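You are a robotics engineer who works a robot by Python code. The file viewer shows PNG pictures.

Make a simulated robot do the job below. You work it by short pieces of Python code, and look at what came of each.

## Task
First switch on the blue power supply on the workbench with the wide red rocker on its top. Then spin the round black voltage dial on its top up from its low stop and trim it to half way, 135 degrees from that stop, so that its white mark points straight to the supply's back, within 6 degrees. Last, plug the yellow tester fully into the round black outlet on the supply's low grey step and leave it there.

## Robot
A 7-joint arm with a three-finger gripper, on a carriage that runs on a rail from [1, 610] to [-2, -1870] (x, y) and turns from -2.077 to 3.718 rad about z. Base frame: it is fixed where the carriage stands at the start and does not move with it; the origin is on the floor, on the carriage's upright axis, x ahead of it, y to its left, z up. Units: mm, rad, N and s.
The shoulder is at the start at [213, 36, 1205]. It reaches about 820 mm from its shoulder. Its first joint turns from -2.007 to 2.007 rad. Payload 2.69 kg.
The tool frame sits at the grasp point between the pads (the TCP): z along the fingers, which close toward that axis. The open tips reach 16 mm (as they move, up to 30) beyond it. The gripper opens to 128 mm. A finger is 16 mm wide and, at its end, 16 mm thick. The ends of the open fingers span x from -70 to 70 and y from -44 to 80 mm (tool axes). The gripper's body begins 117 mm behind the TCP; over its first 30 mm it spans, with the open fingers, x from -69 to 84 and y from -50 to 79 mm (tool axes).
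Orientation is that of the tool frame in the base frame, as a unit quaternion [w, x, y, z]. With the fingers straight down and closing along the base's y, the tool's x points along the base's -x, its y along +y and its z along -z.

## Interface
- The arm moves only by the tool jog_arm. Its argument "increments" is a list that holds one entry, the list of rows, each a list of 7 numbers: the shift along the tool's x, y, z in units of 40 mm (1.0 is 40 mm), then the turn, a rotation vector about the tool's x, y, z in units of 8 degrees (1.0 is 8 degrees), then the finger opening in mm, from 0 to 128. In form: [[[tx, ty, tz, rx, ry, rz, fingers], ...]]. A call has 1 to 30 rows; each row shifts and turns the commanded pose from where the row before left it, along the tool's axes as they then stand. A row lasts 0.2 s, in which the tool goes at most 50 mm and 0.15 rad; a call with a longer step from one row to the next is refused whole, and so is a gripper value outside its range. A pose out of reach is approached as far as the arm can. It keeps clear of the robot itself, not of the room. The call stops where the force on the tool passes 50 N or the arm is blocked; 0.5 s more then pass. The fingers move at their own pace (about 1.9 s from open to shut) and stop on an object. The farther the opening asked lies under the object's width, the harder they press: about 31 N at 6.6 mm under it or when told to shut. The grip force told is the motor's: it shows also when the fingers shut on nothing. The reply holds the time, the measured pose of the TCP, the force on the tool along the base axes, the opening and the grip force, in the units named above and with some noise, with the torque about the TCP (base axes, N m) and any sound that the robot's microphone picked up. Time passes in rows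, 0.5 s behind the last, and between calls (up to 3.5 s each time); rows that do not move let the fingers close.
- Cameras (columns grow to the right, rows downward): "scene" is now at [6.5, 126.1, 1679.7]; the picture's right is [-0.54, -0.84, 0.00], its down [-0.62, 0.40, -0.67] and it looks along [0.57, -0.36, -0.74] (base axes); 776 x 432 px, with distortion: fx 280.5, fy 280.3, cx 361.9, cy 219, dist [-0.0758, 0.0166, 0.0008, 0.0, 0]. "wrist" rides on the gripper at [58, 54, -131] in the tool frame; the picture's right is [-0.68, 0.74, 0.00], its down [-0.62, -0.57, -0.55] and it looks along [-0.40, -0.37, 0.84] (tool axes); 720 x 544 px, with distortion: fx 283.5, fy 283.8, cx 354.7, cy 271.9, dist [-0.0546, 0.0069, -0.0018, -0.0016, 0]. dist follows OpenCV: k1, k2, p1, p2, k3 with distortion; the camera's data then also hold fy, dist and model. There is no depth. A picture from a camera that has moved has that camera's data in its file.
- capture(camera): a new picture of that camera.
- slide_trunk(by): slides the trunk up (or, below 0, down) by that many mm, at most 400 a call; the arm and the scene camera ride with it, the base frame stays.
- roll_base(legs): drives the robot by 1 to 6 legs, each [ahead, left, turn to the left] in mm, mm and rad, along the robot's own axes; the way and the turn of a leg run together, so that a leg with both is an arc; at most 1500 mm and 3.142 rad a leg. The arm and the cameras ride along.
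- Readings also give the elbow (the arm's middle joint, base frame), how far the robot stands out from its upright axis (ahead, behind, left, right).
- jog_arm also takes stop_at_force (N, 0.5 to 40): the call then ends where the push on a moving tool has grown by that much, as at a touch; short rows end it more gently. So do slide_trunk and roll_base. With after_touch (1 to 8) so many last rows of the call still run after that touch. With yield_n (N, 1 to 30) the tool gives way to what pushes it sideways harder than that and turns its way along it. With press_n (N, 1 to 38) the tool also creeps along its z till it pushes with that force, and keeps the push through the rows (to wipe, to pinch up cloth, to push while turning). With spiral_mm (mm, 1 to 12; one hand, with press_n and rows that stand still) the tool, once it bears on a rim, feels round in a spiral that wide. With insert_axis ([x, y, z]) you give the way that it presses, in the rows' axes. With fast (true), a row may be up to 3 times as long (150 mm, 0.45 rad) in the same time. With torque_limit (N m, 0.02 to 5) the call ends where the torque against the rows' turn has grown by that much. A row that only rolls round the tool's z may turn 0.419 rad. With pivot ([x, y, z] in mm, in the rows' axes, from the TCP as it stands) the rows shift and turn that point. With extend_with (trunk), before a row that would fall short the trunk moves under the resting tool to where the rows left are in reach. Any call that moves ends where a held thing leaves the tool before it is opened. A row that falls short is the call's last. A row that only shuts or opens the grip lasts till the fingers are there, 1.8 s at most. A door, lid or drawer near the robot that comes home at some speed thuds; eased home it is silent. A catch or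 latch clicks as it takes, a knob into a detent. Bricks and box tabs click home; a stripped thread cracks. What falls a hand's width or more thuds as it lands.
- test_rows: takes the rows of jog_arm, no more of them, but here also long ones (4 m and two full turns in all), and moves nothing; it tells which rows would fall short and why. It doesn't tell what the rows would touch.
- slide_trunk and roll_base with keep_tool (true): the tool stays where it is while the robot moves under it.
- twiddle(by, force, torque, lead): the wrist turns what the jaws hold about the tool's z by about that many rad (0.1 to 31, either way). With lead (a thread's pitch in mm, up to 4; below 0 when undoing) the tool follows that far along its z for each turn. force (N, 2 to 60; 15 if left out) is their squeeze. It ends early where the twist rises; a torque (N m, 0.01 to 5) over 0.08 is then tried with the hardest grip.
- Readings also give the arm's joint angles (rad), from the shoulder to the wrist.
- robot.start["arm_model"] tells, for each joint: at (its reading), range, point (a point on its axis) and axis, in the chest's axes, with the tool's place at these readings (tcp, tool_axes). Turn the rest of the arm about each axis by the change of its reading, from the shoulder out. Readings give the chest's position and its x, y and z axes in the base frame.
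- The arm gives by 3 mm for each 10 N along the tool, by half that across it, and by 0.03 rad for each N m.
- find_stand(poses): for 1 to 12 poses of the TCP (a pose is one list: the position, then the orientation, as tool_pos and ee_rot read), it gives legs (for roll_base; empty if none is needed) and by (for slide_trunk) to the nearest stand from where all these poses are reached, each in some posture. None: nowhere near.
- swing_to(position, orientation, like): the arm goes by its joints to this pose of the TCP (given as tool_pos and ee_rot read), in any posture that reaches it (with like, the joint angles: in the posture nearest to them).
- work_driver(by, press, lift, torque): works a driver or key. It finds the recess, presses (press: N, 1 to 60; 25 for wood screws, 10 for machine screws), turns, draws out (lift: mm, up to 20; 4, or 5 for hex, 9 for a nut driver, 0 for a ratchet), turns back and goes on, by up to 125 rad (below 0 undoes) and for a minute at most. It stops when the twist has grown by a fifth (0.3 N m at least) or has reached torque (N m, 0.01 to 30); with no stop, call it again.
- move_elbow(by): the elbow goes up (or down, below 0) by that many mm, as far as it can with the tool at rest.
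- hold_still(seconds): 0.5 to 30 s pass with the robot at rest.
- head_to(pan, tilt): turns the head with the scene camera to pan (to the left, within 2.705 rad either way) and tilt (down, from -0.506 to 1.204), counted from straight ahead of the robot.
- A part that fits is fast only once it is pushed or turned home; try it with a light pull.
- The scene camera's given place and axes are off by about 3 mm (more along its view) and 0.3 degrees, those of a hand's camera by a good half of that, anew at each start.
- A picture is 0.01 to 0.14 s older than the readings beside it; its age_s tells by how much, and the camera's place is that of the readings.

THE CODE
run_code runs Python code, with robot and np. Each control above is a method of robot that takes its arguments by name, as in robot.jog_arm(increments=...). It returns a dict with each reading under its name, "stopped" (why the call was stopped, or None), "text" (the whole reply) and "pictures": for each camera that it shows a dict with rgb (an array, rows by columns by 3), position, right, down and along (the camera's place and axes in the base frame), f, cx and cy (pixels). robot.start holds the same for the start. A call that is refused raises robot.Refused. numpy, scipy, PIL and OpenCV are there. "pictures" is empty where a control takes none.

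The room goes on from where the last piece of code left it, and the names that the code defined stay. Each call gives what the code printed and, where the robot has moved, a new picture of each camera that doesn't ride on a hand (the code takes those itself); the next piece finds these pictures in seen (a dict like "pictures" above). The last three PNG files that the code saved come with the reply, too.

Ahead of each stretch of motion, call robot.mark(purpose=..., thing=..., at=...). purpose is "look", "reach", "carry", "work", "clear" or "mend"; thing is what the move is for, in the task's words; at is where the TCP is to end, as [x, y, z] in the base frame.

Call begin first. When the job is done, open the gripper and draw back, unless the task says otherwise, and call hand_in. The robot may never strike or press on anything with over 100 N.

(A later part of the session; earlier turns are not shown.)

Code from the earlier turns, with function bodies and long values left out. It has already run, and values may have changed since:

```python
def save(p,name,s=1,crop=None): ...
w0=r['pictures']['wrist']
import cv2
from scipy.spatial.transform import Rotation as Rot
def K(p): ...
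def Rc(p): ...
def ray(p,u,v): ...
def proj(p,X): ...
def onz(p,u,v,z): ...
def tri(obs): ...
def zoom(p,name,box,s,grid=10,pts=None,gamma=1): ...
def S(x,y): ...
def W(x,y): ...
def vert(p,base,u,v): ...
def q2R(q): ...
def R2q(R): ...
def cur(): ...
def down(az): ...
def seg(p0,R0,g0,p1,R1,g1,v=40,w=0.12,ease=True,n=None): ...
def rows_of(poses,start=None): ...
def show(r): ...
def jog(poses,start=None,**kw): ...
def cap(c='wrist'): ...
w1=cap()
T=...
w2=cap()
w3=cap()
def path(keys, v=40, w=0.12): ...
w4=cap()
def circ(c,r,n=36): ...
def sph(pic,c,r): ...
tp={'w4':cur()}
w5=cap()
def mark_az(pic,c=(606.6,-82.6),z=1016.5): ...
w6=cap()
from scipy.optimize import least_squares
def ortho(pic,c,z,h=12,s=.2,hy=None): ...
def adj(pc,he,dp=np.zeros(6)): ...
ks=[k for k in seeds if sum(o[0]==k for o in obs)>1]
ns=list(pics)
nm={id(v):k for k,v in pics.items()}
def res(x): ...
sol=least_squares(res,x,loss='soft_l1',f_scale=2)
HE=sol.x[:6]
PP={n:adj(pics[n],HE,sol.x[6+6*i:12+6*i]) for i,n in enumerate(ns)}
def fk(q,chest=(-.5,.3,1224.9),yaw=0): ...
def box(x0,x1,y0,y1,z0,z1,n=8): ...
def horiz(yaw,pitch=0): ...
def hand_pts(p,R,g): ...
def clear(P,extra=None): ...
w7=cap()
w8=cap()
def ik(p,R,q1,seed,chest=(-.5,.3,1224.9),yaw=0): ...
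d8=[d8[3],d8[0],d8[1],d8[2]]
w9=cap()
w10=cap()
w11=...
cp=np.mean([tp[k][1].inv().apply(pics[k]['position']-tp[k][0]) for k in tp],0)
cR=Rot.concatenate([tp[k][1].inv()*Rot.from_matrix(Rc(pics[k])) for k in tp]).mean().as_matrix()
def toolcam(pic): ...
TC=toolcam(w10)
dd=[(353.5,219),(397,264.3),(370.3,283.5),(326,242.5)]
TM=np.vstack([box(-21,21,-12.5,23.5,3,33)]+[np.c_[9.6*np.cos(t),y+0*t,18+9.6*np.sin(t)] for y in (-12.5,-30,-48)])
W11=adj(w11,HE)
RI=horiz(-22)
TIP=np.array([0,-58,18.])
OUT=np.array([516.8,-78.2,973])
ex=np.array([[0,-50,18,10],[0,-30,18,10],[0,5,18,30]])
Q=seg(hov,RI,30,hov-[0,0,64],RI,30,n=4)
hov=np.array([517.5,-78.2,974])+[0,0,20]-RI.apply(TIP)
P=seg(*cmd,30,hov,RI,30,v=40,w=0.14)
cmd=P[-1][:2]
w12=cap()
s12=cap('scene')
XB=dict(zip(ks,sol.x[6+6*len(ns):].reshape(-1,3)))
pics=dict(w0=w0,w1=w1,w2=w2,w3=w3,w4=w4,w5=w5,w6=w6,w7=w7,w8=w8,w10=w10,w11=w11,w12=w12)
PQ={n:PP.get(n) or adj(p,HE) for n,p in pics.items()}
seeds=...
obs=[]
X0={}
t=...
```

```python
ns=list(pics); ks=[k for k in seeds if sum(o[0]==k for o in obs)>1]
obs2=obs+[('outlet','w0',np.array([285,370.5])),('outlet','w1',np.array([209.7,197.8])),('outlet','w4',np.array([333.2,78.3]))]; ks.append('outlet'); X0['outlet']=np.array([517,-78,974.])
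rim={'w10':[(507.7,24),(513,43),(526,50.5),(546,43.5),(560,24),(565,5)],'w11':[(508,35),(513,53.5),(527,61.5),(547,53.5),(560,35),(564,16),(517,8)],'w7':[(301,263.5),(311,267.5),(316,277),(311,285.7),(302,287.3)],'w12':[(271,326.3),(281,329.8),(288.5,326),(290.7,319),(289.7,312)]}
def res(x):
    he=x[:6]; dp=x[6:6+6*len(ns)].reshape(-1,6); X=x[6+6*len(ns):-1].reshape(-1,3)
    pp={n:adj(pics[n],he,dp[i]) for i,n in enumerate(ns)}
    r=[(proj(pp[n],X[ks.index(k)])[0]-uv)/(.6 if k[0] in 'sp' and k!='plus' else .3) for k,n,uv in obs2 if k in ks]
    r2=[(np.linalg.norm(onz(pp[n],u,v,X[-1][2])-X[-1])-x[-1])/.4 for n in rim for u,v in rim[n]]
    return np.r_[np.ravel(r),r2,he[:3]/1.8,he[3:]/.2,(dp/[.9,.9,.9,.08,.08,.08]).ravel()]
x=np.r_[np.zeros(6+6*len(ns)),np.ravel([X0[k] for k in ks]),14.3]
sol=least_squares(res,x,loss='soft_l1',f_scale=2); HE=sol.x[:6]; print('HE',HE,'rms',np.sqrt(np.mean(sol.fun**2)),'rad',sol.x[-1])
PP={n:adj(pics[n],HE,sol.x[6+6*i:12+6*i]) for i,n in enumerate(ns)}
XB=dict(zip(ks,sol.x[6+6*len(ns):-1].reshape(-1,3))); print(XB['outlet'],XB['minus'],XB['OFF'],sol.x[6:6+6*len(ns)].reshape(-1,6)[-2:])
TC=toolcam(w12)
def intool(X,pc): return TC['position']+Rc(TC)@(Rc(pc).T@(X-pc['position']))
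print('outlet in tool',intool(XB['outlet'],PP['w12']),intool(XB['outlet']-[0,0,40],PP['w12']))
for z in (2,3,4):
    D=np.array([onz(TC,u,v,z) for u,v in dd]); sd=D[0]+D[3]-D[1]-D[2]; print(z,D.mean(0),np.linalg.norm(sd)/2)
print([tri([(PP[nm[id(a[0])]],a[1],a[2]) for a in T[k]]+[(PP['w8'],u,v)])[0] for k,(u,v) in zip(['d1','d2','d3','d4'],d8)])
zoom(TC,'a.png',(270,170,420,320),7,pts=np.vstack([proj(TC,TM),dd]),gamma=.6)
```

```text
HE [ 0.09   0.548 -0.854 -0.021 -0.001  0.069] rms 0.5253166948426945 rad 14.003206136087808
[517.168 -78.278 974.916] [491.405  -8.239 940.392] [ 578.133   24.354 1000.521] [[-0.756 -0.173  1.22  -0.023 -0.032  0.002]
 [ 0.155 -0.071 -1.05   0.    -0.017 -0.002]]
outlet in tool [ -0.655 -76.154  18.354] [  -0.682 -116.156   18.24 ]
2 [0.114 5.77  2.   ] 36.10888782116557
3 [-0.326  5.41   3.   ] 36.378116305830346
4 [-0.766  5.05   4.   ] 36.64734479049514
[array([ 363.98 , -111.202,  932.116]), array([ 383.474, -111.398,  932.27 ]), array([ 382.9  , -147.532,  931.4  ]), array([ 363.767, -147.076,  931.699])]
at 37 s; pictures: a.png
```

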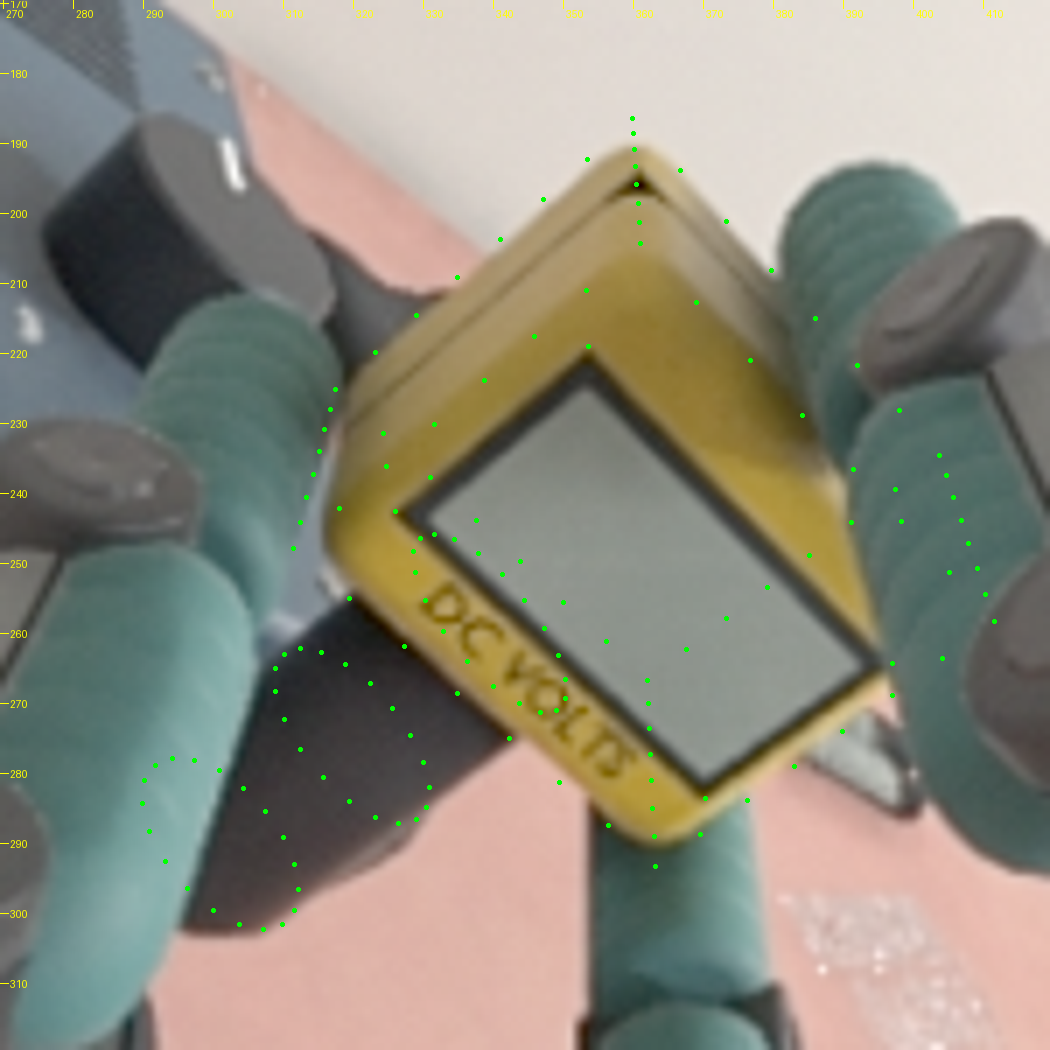

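```python
ax0=cmd[0]+RI.apply([-1.1,0,1.1])
robot.mark(purpose='work',thing='yellow tester into the round black outlet',at=[float(x) for x in ax0-[0,0,62]])
P=seg(*cmd,30,ax0-[0,0,15],RI,30,v=5,ease=False)+seg(ax0-[0,0,15],RI,30,ax0-[0,0,64],RI,30,v=3.5,ease=False)
jog(P,start=cmd,stop_at_force=12)
w13=cap(); zoom(w13,'a.png',(240,170,420,350),6,pts=dd,gamma=.6); print(ax0)
```

```text
time: 40.6
tool_pos: [502.0, -70.7, 999.7]
ee_rot: [0.586, 0.584, 0.393, 0.401]
contact_force: [-0.3, 2.5, 3.2]
ft_torque: [0.09, -0.03, 0.07]
grip_width: 46.4
finger_force: 31.0
joint angles: [-0.152, 1.658, 1.52, 1.292, 1.466, 1.73, -1.796]
elbow: [234.9, 140.2, 1206.9]
joints allow a turn about the tool's z of: [5.585, -2.094]
trunk travel left (down, up): [-844.0, 146.0]
robot x, y, heading: [-0.1, 401.9, 0.003]
stands out: [542.0, 219.0, 418.0, 2483.0]
chest position: [-0.8, 402.9, 1225.5]
chest axes: [[1.0, 0.003, 0.0004], [-0.003, 1.0, -0.0007], [-0.0004, 0.0007, 1.0]]
head pan, tilt: [-0.569, 0.834]
stopped in row 18: the force on the tool changed by as much as was asked; the commanded pose now lies on the row's line, as far along as the tool got
[ 501.419  -72.889 1052.   ]
at 41 s; pictures: scene, a.png
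```

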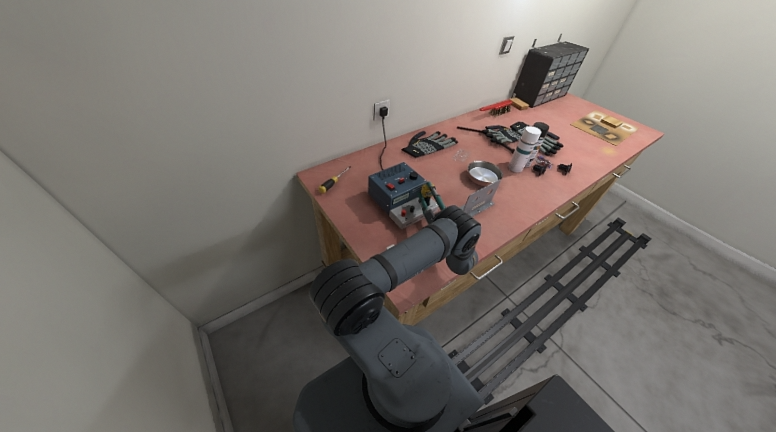

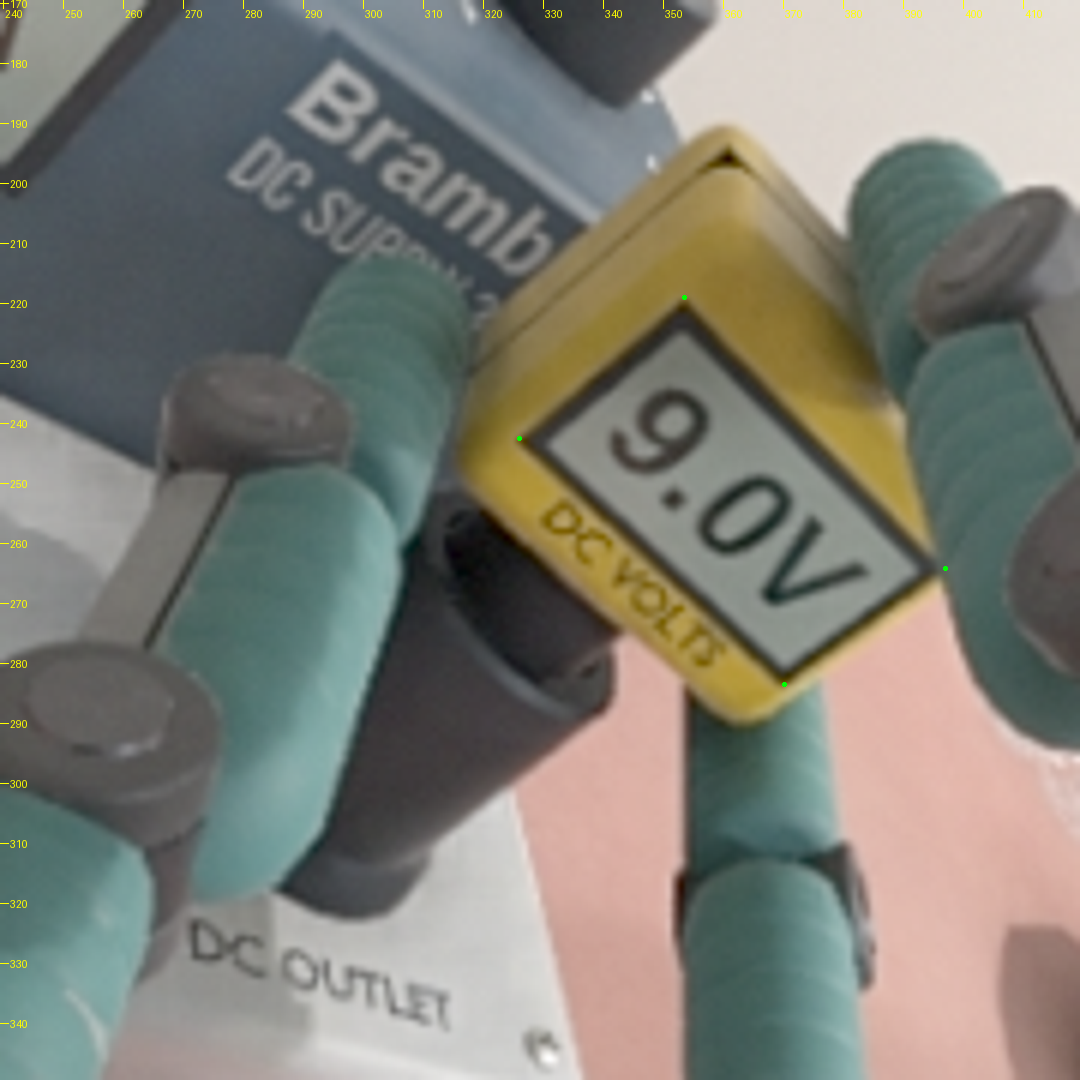

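```python
O=XB['outlet']
for z in (930,935,940,942,945):
    print(z,[round(float(np.linalg.norm(onz(PP[n],u,v,z)[:2]-O[:2])),1) for n,u,v in [('w11',521.5,33),('w10',522.5,22),('w4',323.3,79),('w4',349.4,80),('w4',336,63.8)]])
T13=toolcam(w13); t=np.linspace(0,2*np.pi,200)
def gap(rimpts):
    e=[(np.mean([np.linalg.norm(proj(T13,np.c_[.3+14*np.cos(t),y+0*t,17.2+14*np.sin(t)])-q,axis=1).min() for q in rimpts]),y) for y in np.arange(-35,-10,.25)]; return min(e)
print(gap([(311,259),(316,272),(324,282),(334,288),(341,282)]))
p,R=cur()
robot.mark(purpose='work',thing='yellow tester into the round black outlet',at=[502,-71,997])
rows=[[0.3/40 if i<2 else 0,-1.0/40,0,0,0,0,30] for i in range(14)]
show(robot.jog_arm(increments=[rows],stop_at_force=22))
w14=cap(); zoom(w14,'a.png',(240,170,420,350),6,pts=dd+[(311,259),(316,272),(324,282),(334,288),(341,282)],gamma=.6)
```

```text
930 [15.4, 16.0, 10.7, 10.1, 10.9]
935 [12.9, 13.5, 10.2, 10.2, 10.6]
940 [10.4, 11.0, 9.8, 10.3, 10.3]
942 [9.4, 10.0, 9.6, 10.3, 10.1]
945 [8.0, 8.5, 9.3, 10.3, 10.0]
(np.float64(0.6641610900037298), np.float64(-23.75))
time: 43.6
tool_pos: [502.2, -70.7, 999.6]
ee_rot: [0.589, 0.584, 0.392, 0.398]
contact_force: [-1.8, 2.6, 4.5]
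ft_torque: [0.04, -0.04, 0.0]
grip_width: 46.4
finger_force: 30.8
joint angles: [-0.157, 1.66, 1.522, 1.295, 1.477, 1.73, -1.801]
elbow: [236.0, 141.3, 1206.0]
joints allow a turn about the tool's z of: [5.585, -2.094]
trunk travel left (down, up): [-844.0, 146.0]
robot x, y, heading: [-0.1, 401.9, 0.003]
stands out: [543.0, 219.0, 418.0, 2483.0]
chest position: [-1.1, 403.0, 1225.4]
chest axes: [[1.0, 0.0029, 0.0006], [-0.0029, 1.0, -0.0008], [-0.0006, 0.0008, 1.0]]
head pan, tilt: [-0.569, 0.834]
stopped in row 13: the force on the tool changed by as much as was asked; the commanded pose now lies on the row's line, as far along as the tool got
at 44 s; pictures: scene, a.png
```

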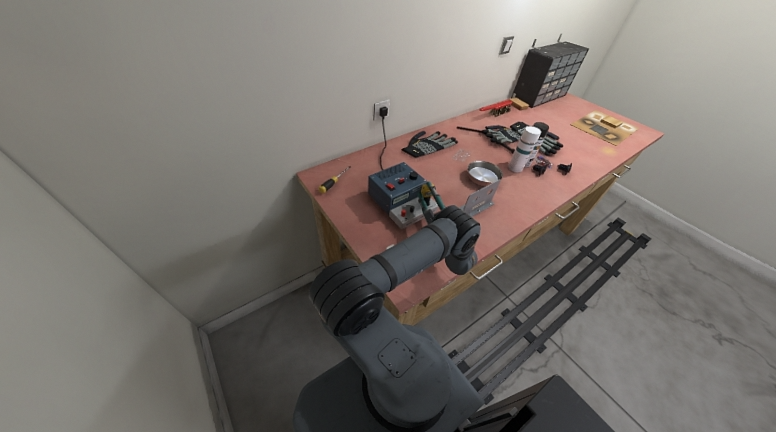

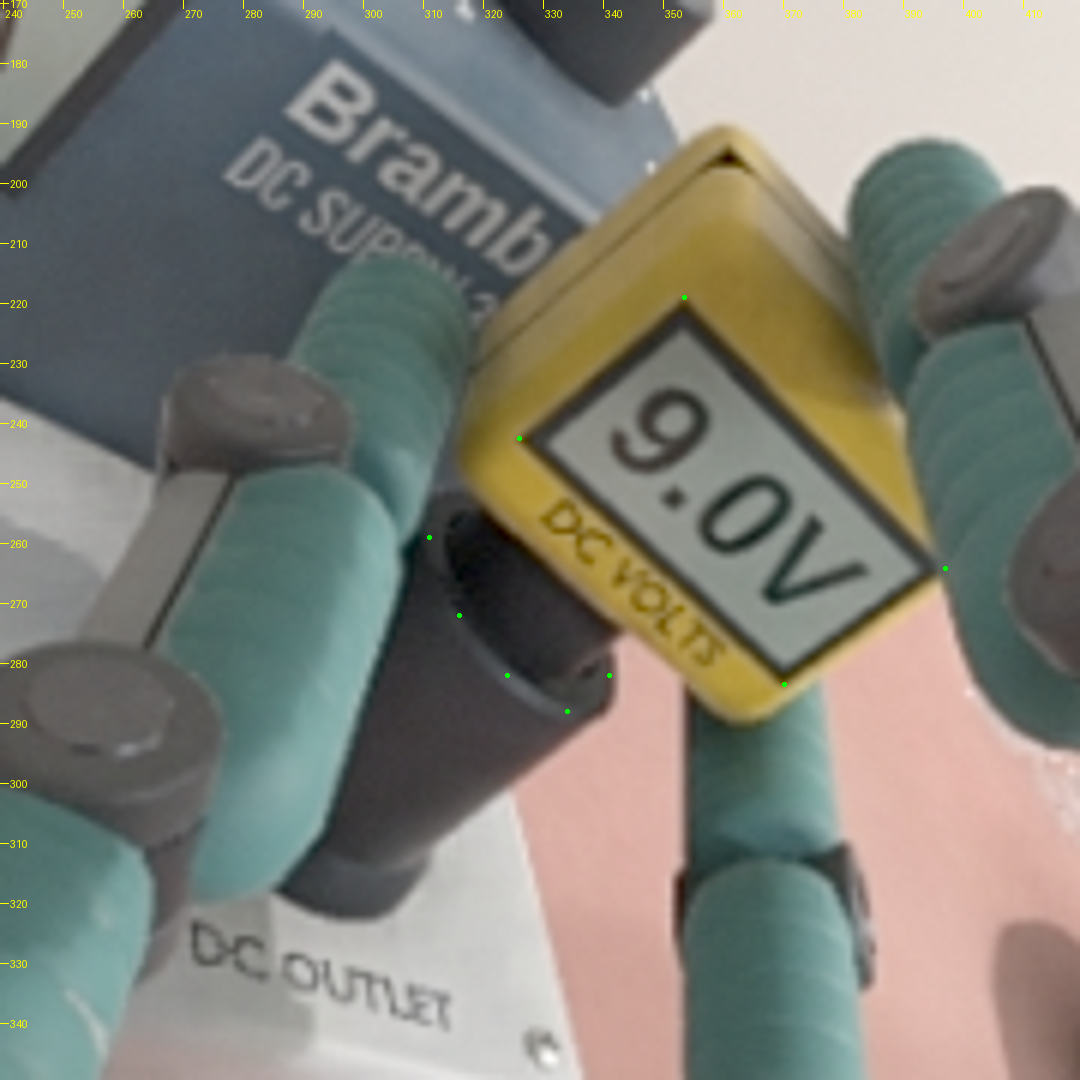

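```python
robot.mark(purpose='work',thing='yellow tester, light pull to check the fit',at=[502,-71,1001])
rows=[[0.15/40,0.8/40,-0.1/40,0,0,0,30]]*3+[[0,0,0,0,0,0,30]]*3
show(robot.jog_arm(increments=[rows]))
w15=cap(); zoom(w15,'a.png',(240,170,420,350),6,pts=dd+[(311,259),(316,272),(324,282),(334,288),(341,282)],gamma=.6)
```

```text
time: 44.9
tool_pos: [502.2, -72.7, 1000.1]
ee_rot: [0.587, 0.587, 0.395, 0.394]
contact_force: [1.2, 0.5, 0.9]
mean force: [0.73, -0.85, -0.07]
ft_torque: [-0.05, 0.0, -0.01]
grip_width: 46.4
finger_force: 30.6
joint angles: [-0.164, 1.669, 1.51, 1.309, 1.48, 1.719, -1.806]
elbow: [235.1, 142.4, 1212.3]
joints allow a turn about the tool's z of: [5.585, -2.094]
trunk travel left (down, up): [-844.0, 146.0]
robot x, y, heading: [-0.1, 401.9, 0.003]
stands out: [543.0, 219.0, 418.0, 2483.0]
chest position: [0.6, 402.9, 1226.1]
chest axes: [[1.0, 0.003, 0.0], [-0.003, 1.0, 0.0], [0.0, 0.0, 1.0]]
head pan, tilt: [-0.569, 0.834]
at 45 s; pictures: scene, a.png
```

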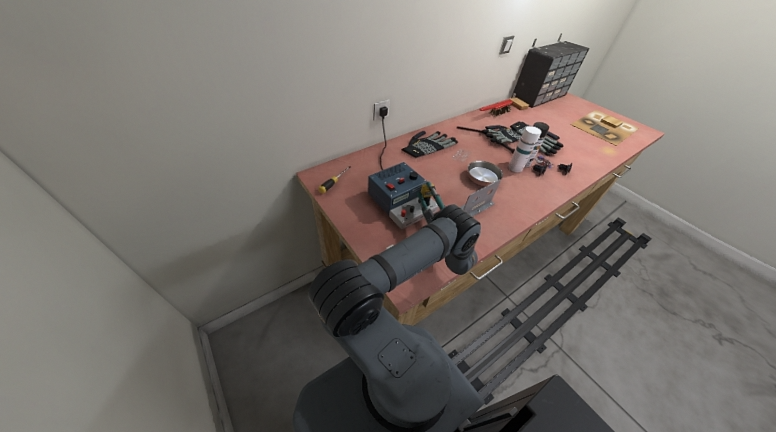

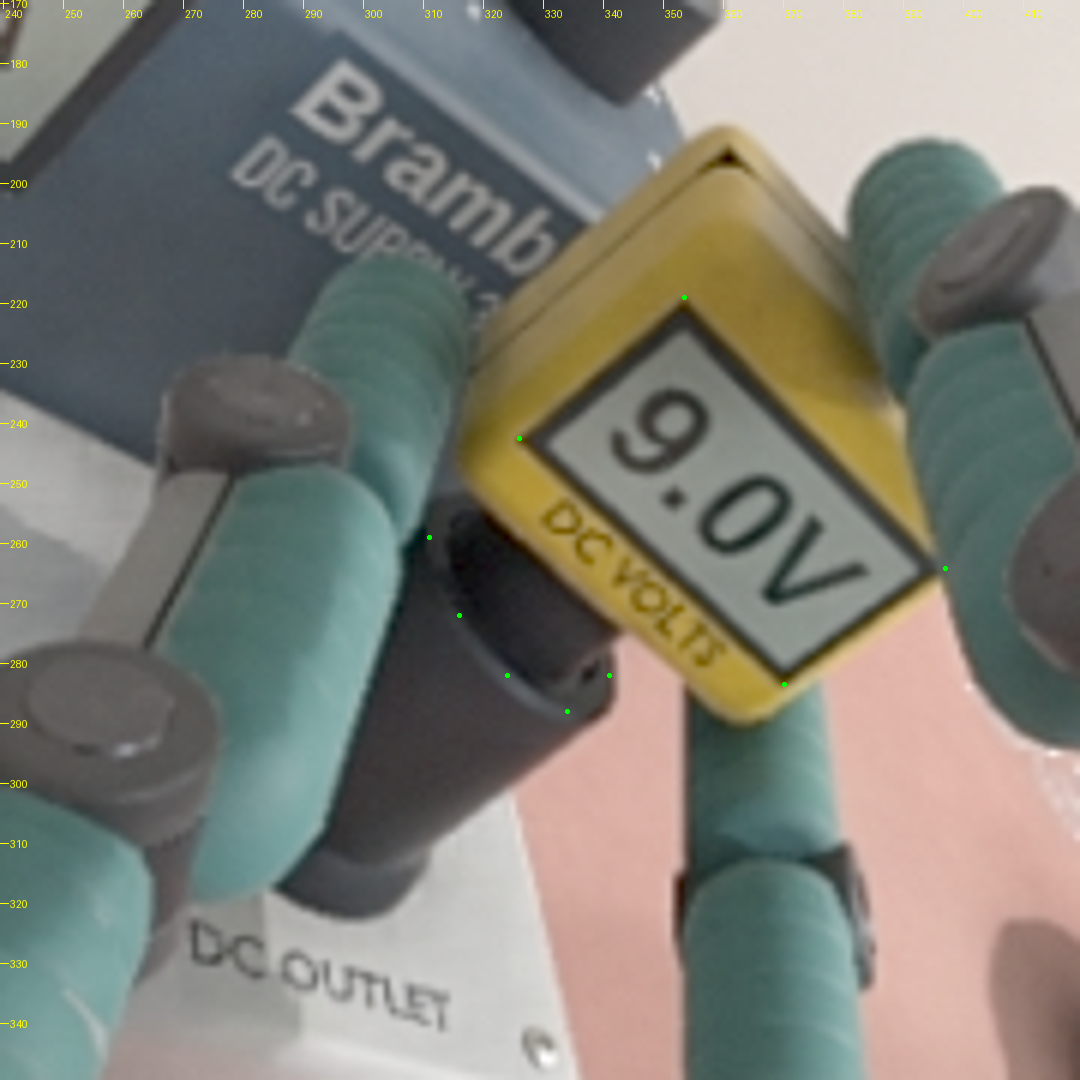

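```python
rows=[[0,0.65/40,0,0,0,0,30]]*2+[[0,0,0,0,0,0,30]]*3
show(robot.jog_arm(increments=[rows]))
w16=cap(); zoom(w16,'a.png',(240,170,420,350),6,pts=dd+[(311,259),(316,272),(324,282),(334,288),(341,282)],gamma=.6)
```

```text
time: 46.0
tool_pos: [502.5, -71.1, 1001.1]
ee_rot: [0.586, 0.586, 0.397, 0.394]
contact_force: [0.8, -1.8, -3.9]
mean force: [0.66, -1.28, -3.37]
ft_torque: [-0.1, -0.01, -0.04]
grip_width: 46.4
finger_force: 30.8
joint angles: [-0.168, 1.672, 1.503, 1.314, 1.478, 1.717, -1.806]
elbow: [234.9, 139.5, 1212.5]
joints allow a turn about the tool's z of: [5.585, -2.094]
trunk travel left (down, up): [-844.0, 146.0]
robot x, y, heading: [-0.1, 401.9, 0.003]
stands out: [543.0, 218.0, 418.0, 2483.0]
chest position: [1.0, 402.4, 1226.1]
chest axes: [[1.0, 0.003, -0.0004], [-0.003, 1.0, 0.0004], [0.0004, -0.0004, 1.0]]
head pan, tilt: [-0.569, 0.834]
at 46 s; pictures: scene, a.png
```

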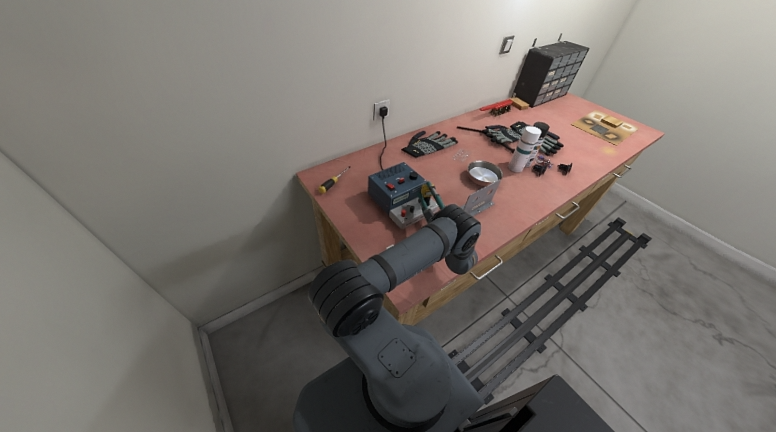

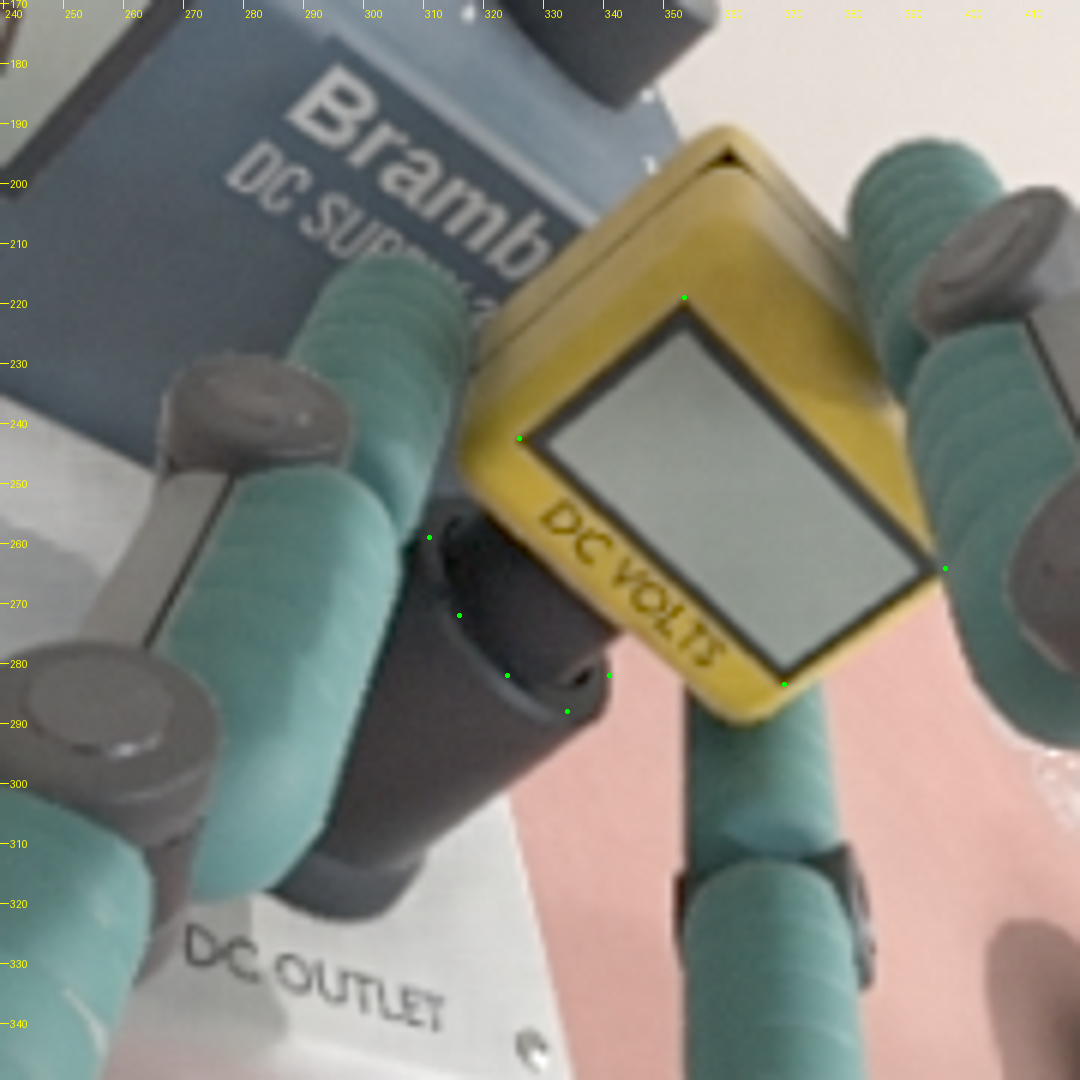

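```python
robot.mark(purpose='work',thing='yellow tester into the round black outlet',at=[502,-71,998])
rows=[[0,-2.0/40,0,0,0,0,30]]*7+[[0,0,0,0,0,0,30]]*2
show(robot.jog_arm(increments=[rows]))
w17=cap(); zoom(w17,'a.png',(240,170,420,350),6,pts=dd+[(311,259),(316,272),(324,282),(334,288),(341,282)],gamma=.6)
```

```text
time: 47.9
tool_pos: [501.0, -72.2, 998.4]
ee_rot: [0.594, 0.58, 0.389, 0.4]
contact_force: [-0.7, 3.5, 20.8]
mean force: [-0.04, 3.5, 21.68]
ft_torque: [0.06, -0.26, 0.11]
grip_width: 46.4
finger_force: 30.7
joint angles: [-0.15, 1.653, 1.539, 1.276, 1.475, 1.744, -1.812]
elbow: [237.6, 140.5, 1200.3]
joints allow a turn about the tool's z of: [5.585, -2.094]
trunk travel left (down, up): [-844.0, 146.0]
robot x, y, heading: [-0.1, 401.9, 0.003]
stands out: [542.0, 219.0, 418.0, 2483.0]
chest position: [-2.2, 404.6, 1226.8]
chest axes: [[1.0, 0.0031, 0.0018], [-0.0031, 1.0, -0.0021], [-0.0018, 0.0021, 1.0]]
head pan, tilt: [-0.569, 0.834]
at 48 s; pictures: scene, a.png
```

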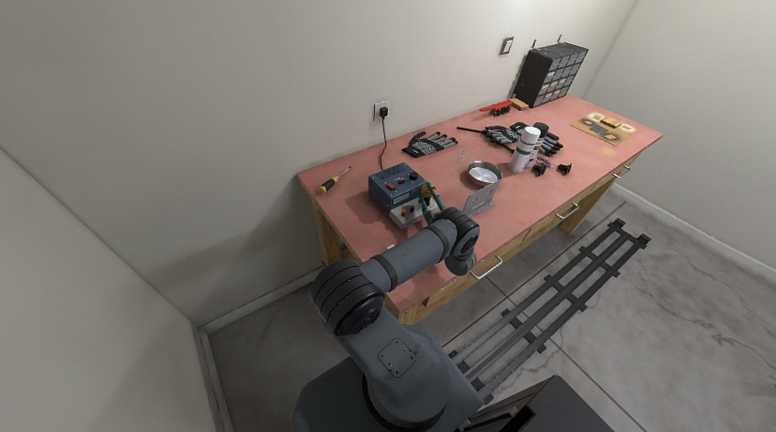

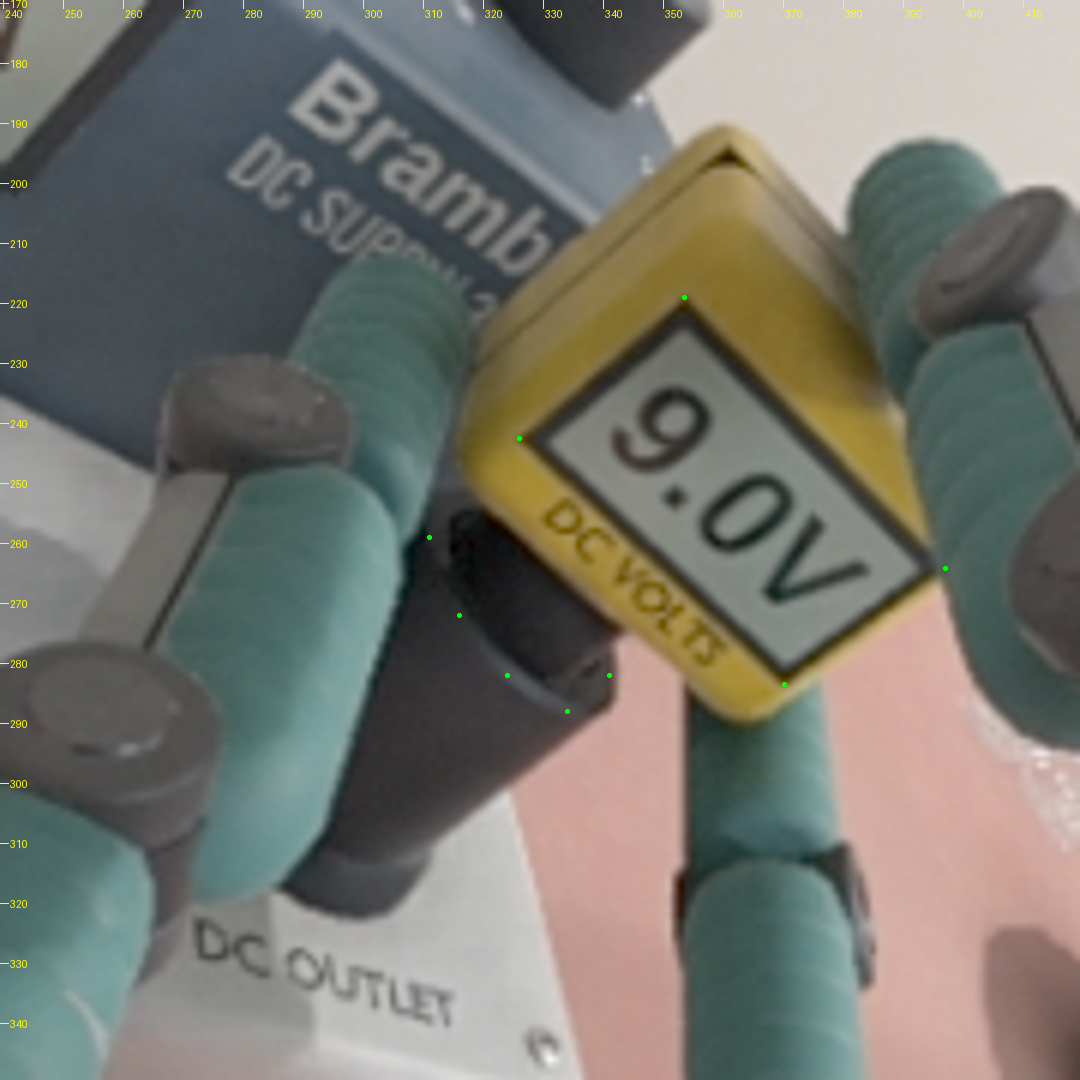

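```python
p0=np.array([502,-72,998.5]); c0=(p0-[0,0,9.5],RI)
P=seg(*c0,30,p0,RI,30,n=2,ease=False)+[(p0,RI,62)]
B=path([(p0,RI,62),(p0+RI.apply([0,1.5,-45]),RI,62),(p0+RI.apply([0,45,-100]),RI,76)],v=22)
print(clear(B)); t=robot.test_rows(increments=[rows_of(P+B,c0)])['text']; print(t)
if 'every row' in t:
    robot.mark(purpose='clear',thing='yellow tester',at=[float(x) for x in B[-1][0]])
    jog(P+B,start=c0)
    w18=cap(); save(w18,'a.png',2); zoom(w18,'b.png',(150,70,400,320),5,grid=50,gamma=.8); print(mark_az(w18,z=1018))
```

```text
{'plate': 71, 'supply': 23, 'step': 23, 'dial': 58, 'fuse': 66, 'posts': 7, 'outlet': 8, 'lamp': 77, 'bench': 38}
every row is in reach
time: 51.0
tool_pos: [410.3, -34.5, 1041.0]
ee_rot: [0.584, 0.588, 0.395, 0.396]
contact_force: [0.7, -0.6, 0.1]
ft_torque: [-0.01, -0.02, 0.02]
grip_width: 74.6
finger_force: 0.1
joint angles: [-0.279, 2.012, 1.335, 1.552, 1.213, 1.826, -1.894]
elbow: [162.5, 164.9, 1257.9]
joints allow a turn about the tool's z of: [5.934, -1.396]
trunk travel left (down, up): [-844.0, 146.0]
robot x, y, heading: [-0.1, 401.9, 0.003]
stands out: [454.0, 218.0, 418.0, 2483.0]
chest position: [0.3, 403.4, 1226.8]
chest axes: [[1.0, 0.003, 0.0], [-0.003, 1.0, 0.0], [0.0, 0.0, 1.0]]
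head pan, tilt: [-0.569, 0.834]
(np.float64(145.15476905374044), np.float64(-135.86032175173227), array([-7.25 , -7.036]))
at 51 s; pictures: scene, a.png, b.png
```

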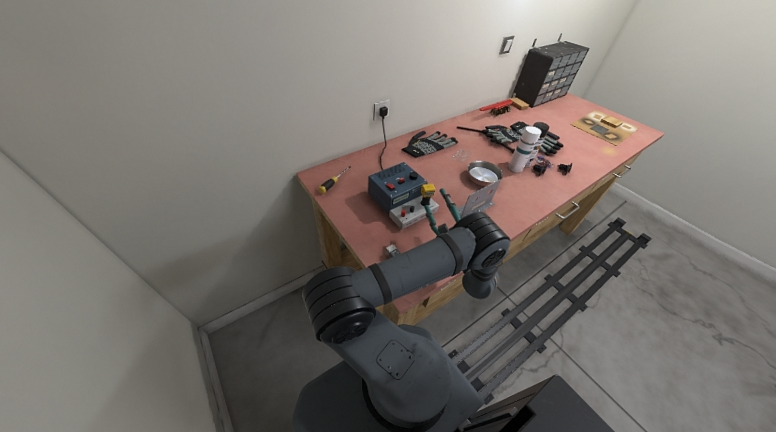

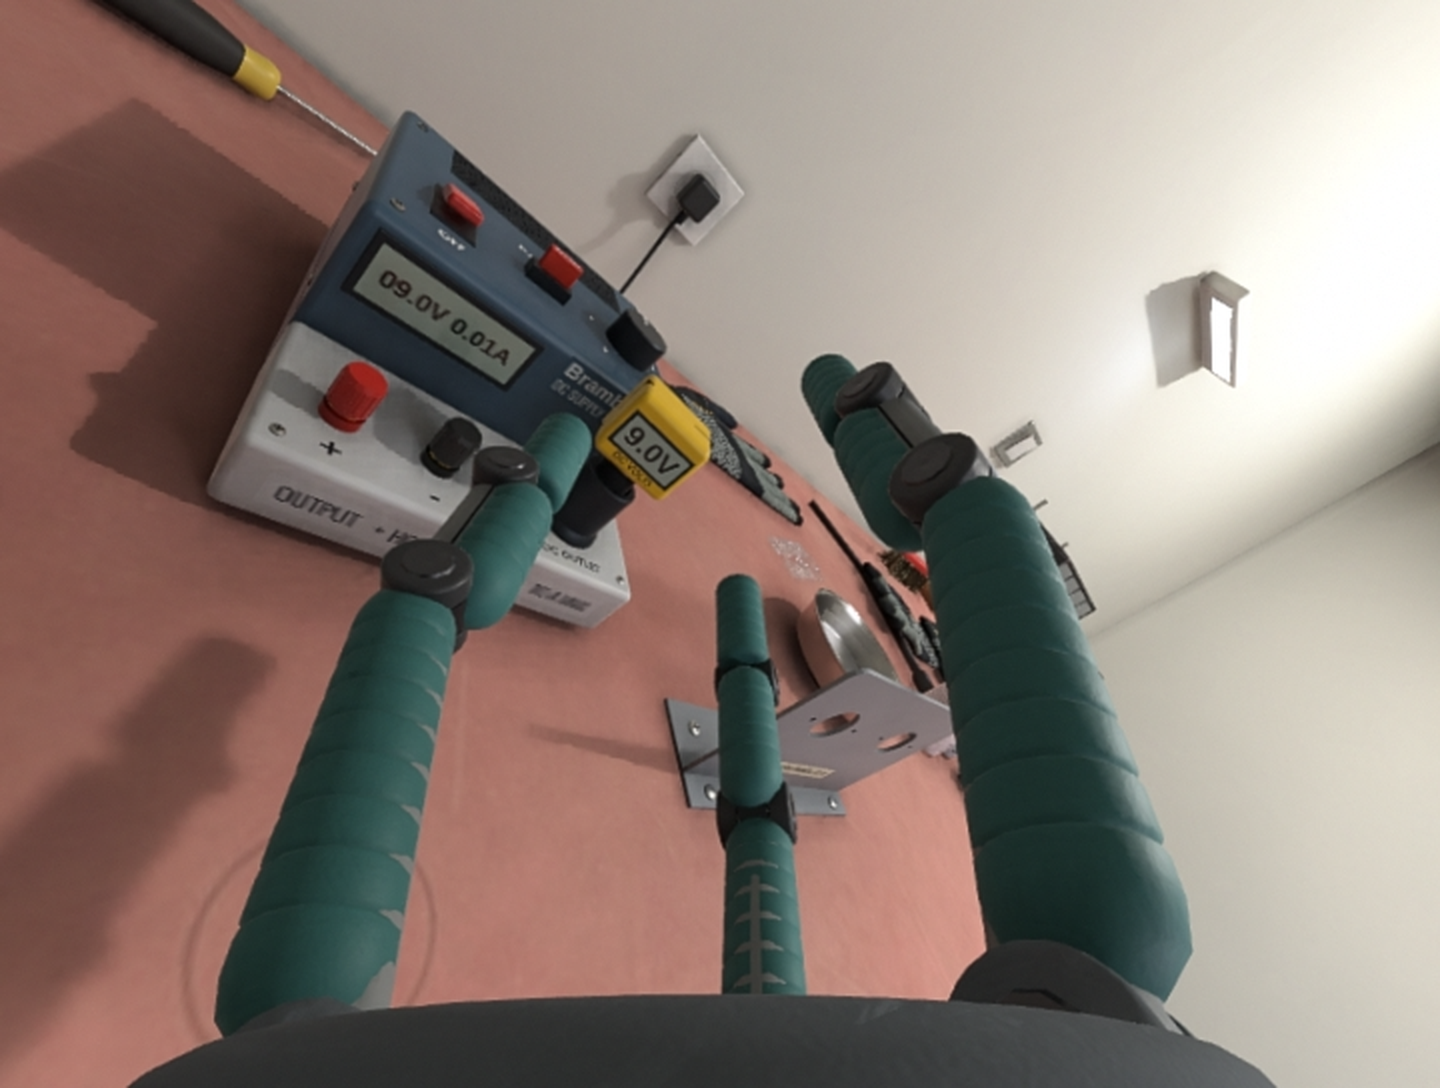

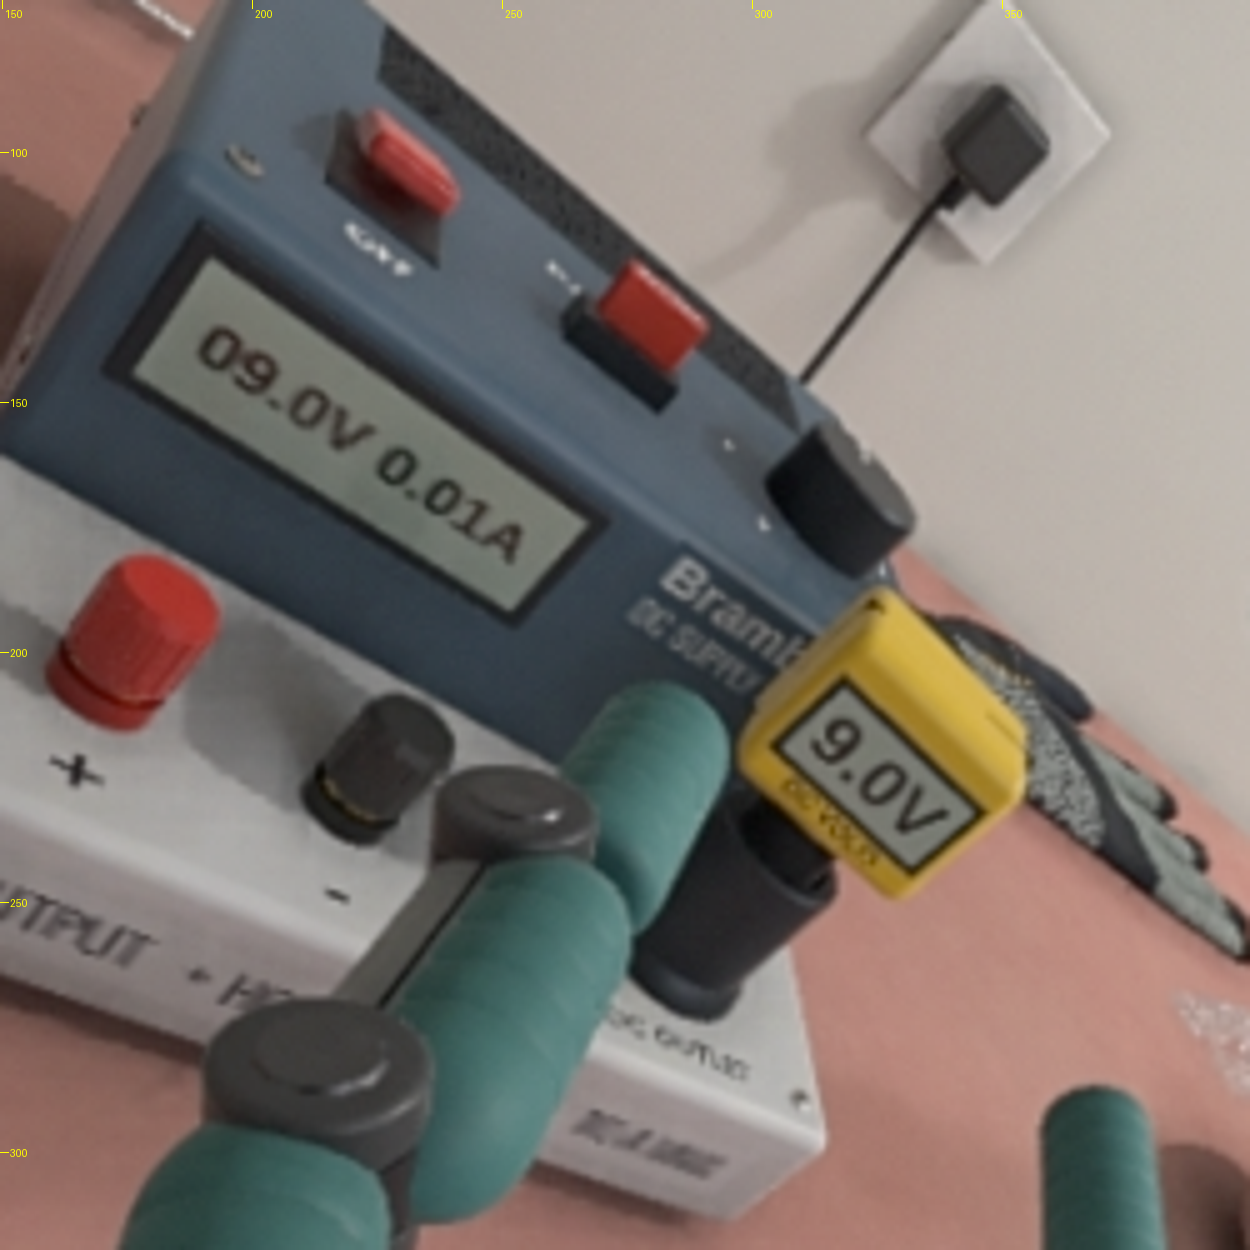

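Request:
hand_in()

```text
Handed in.
```

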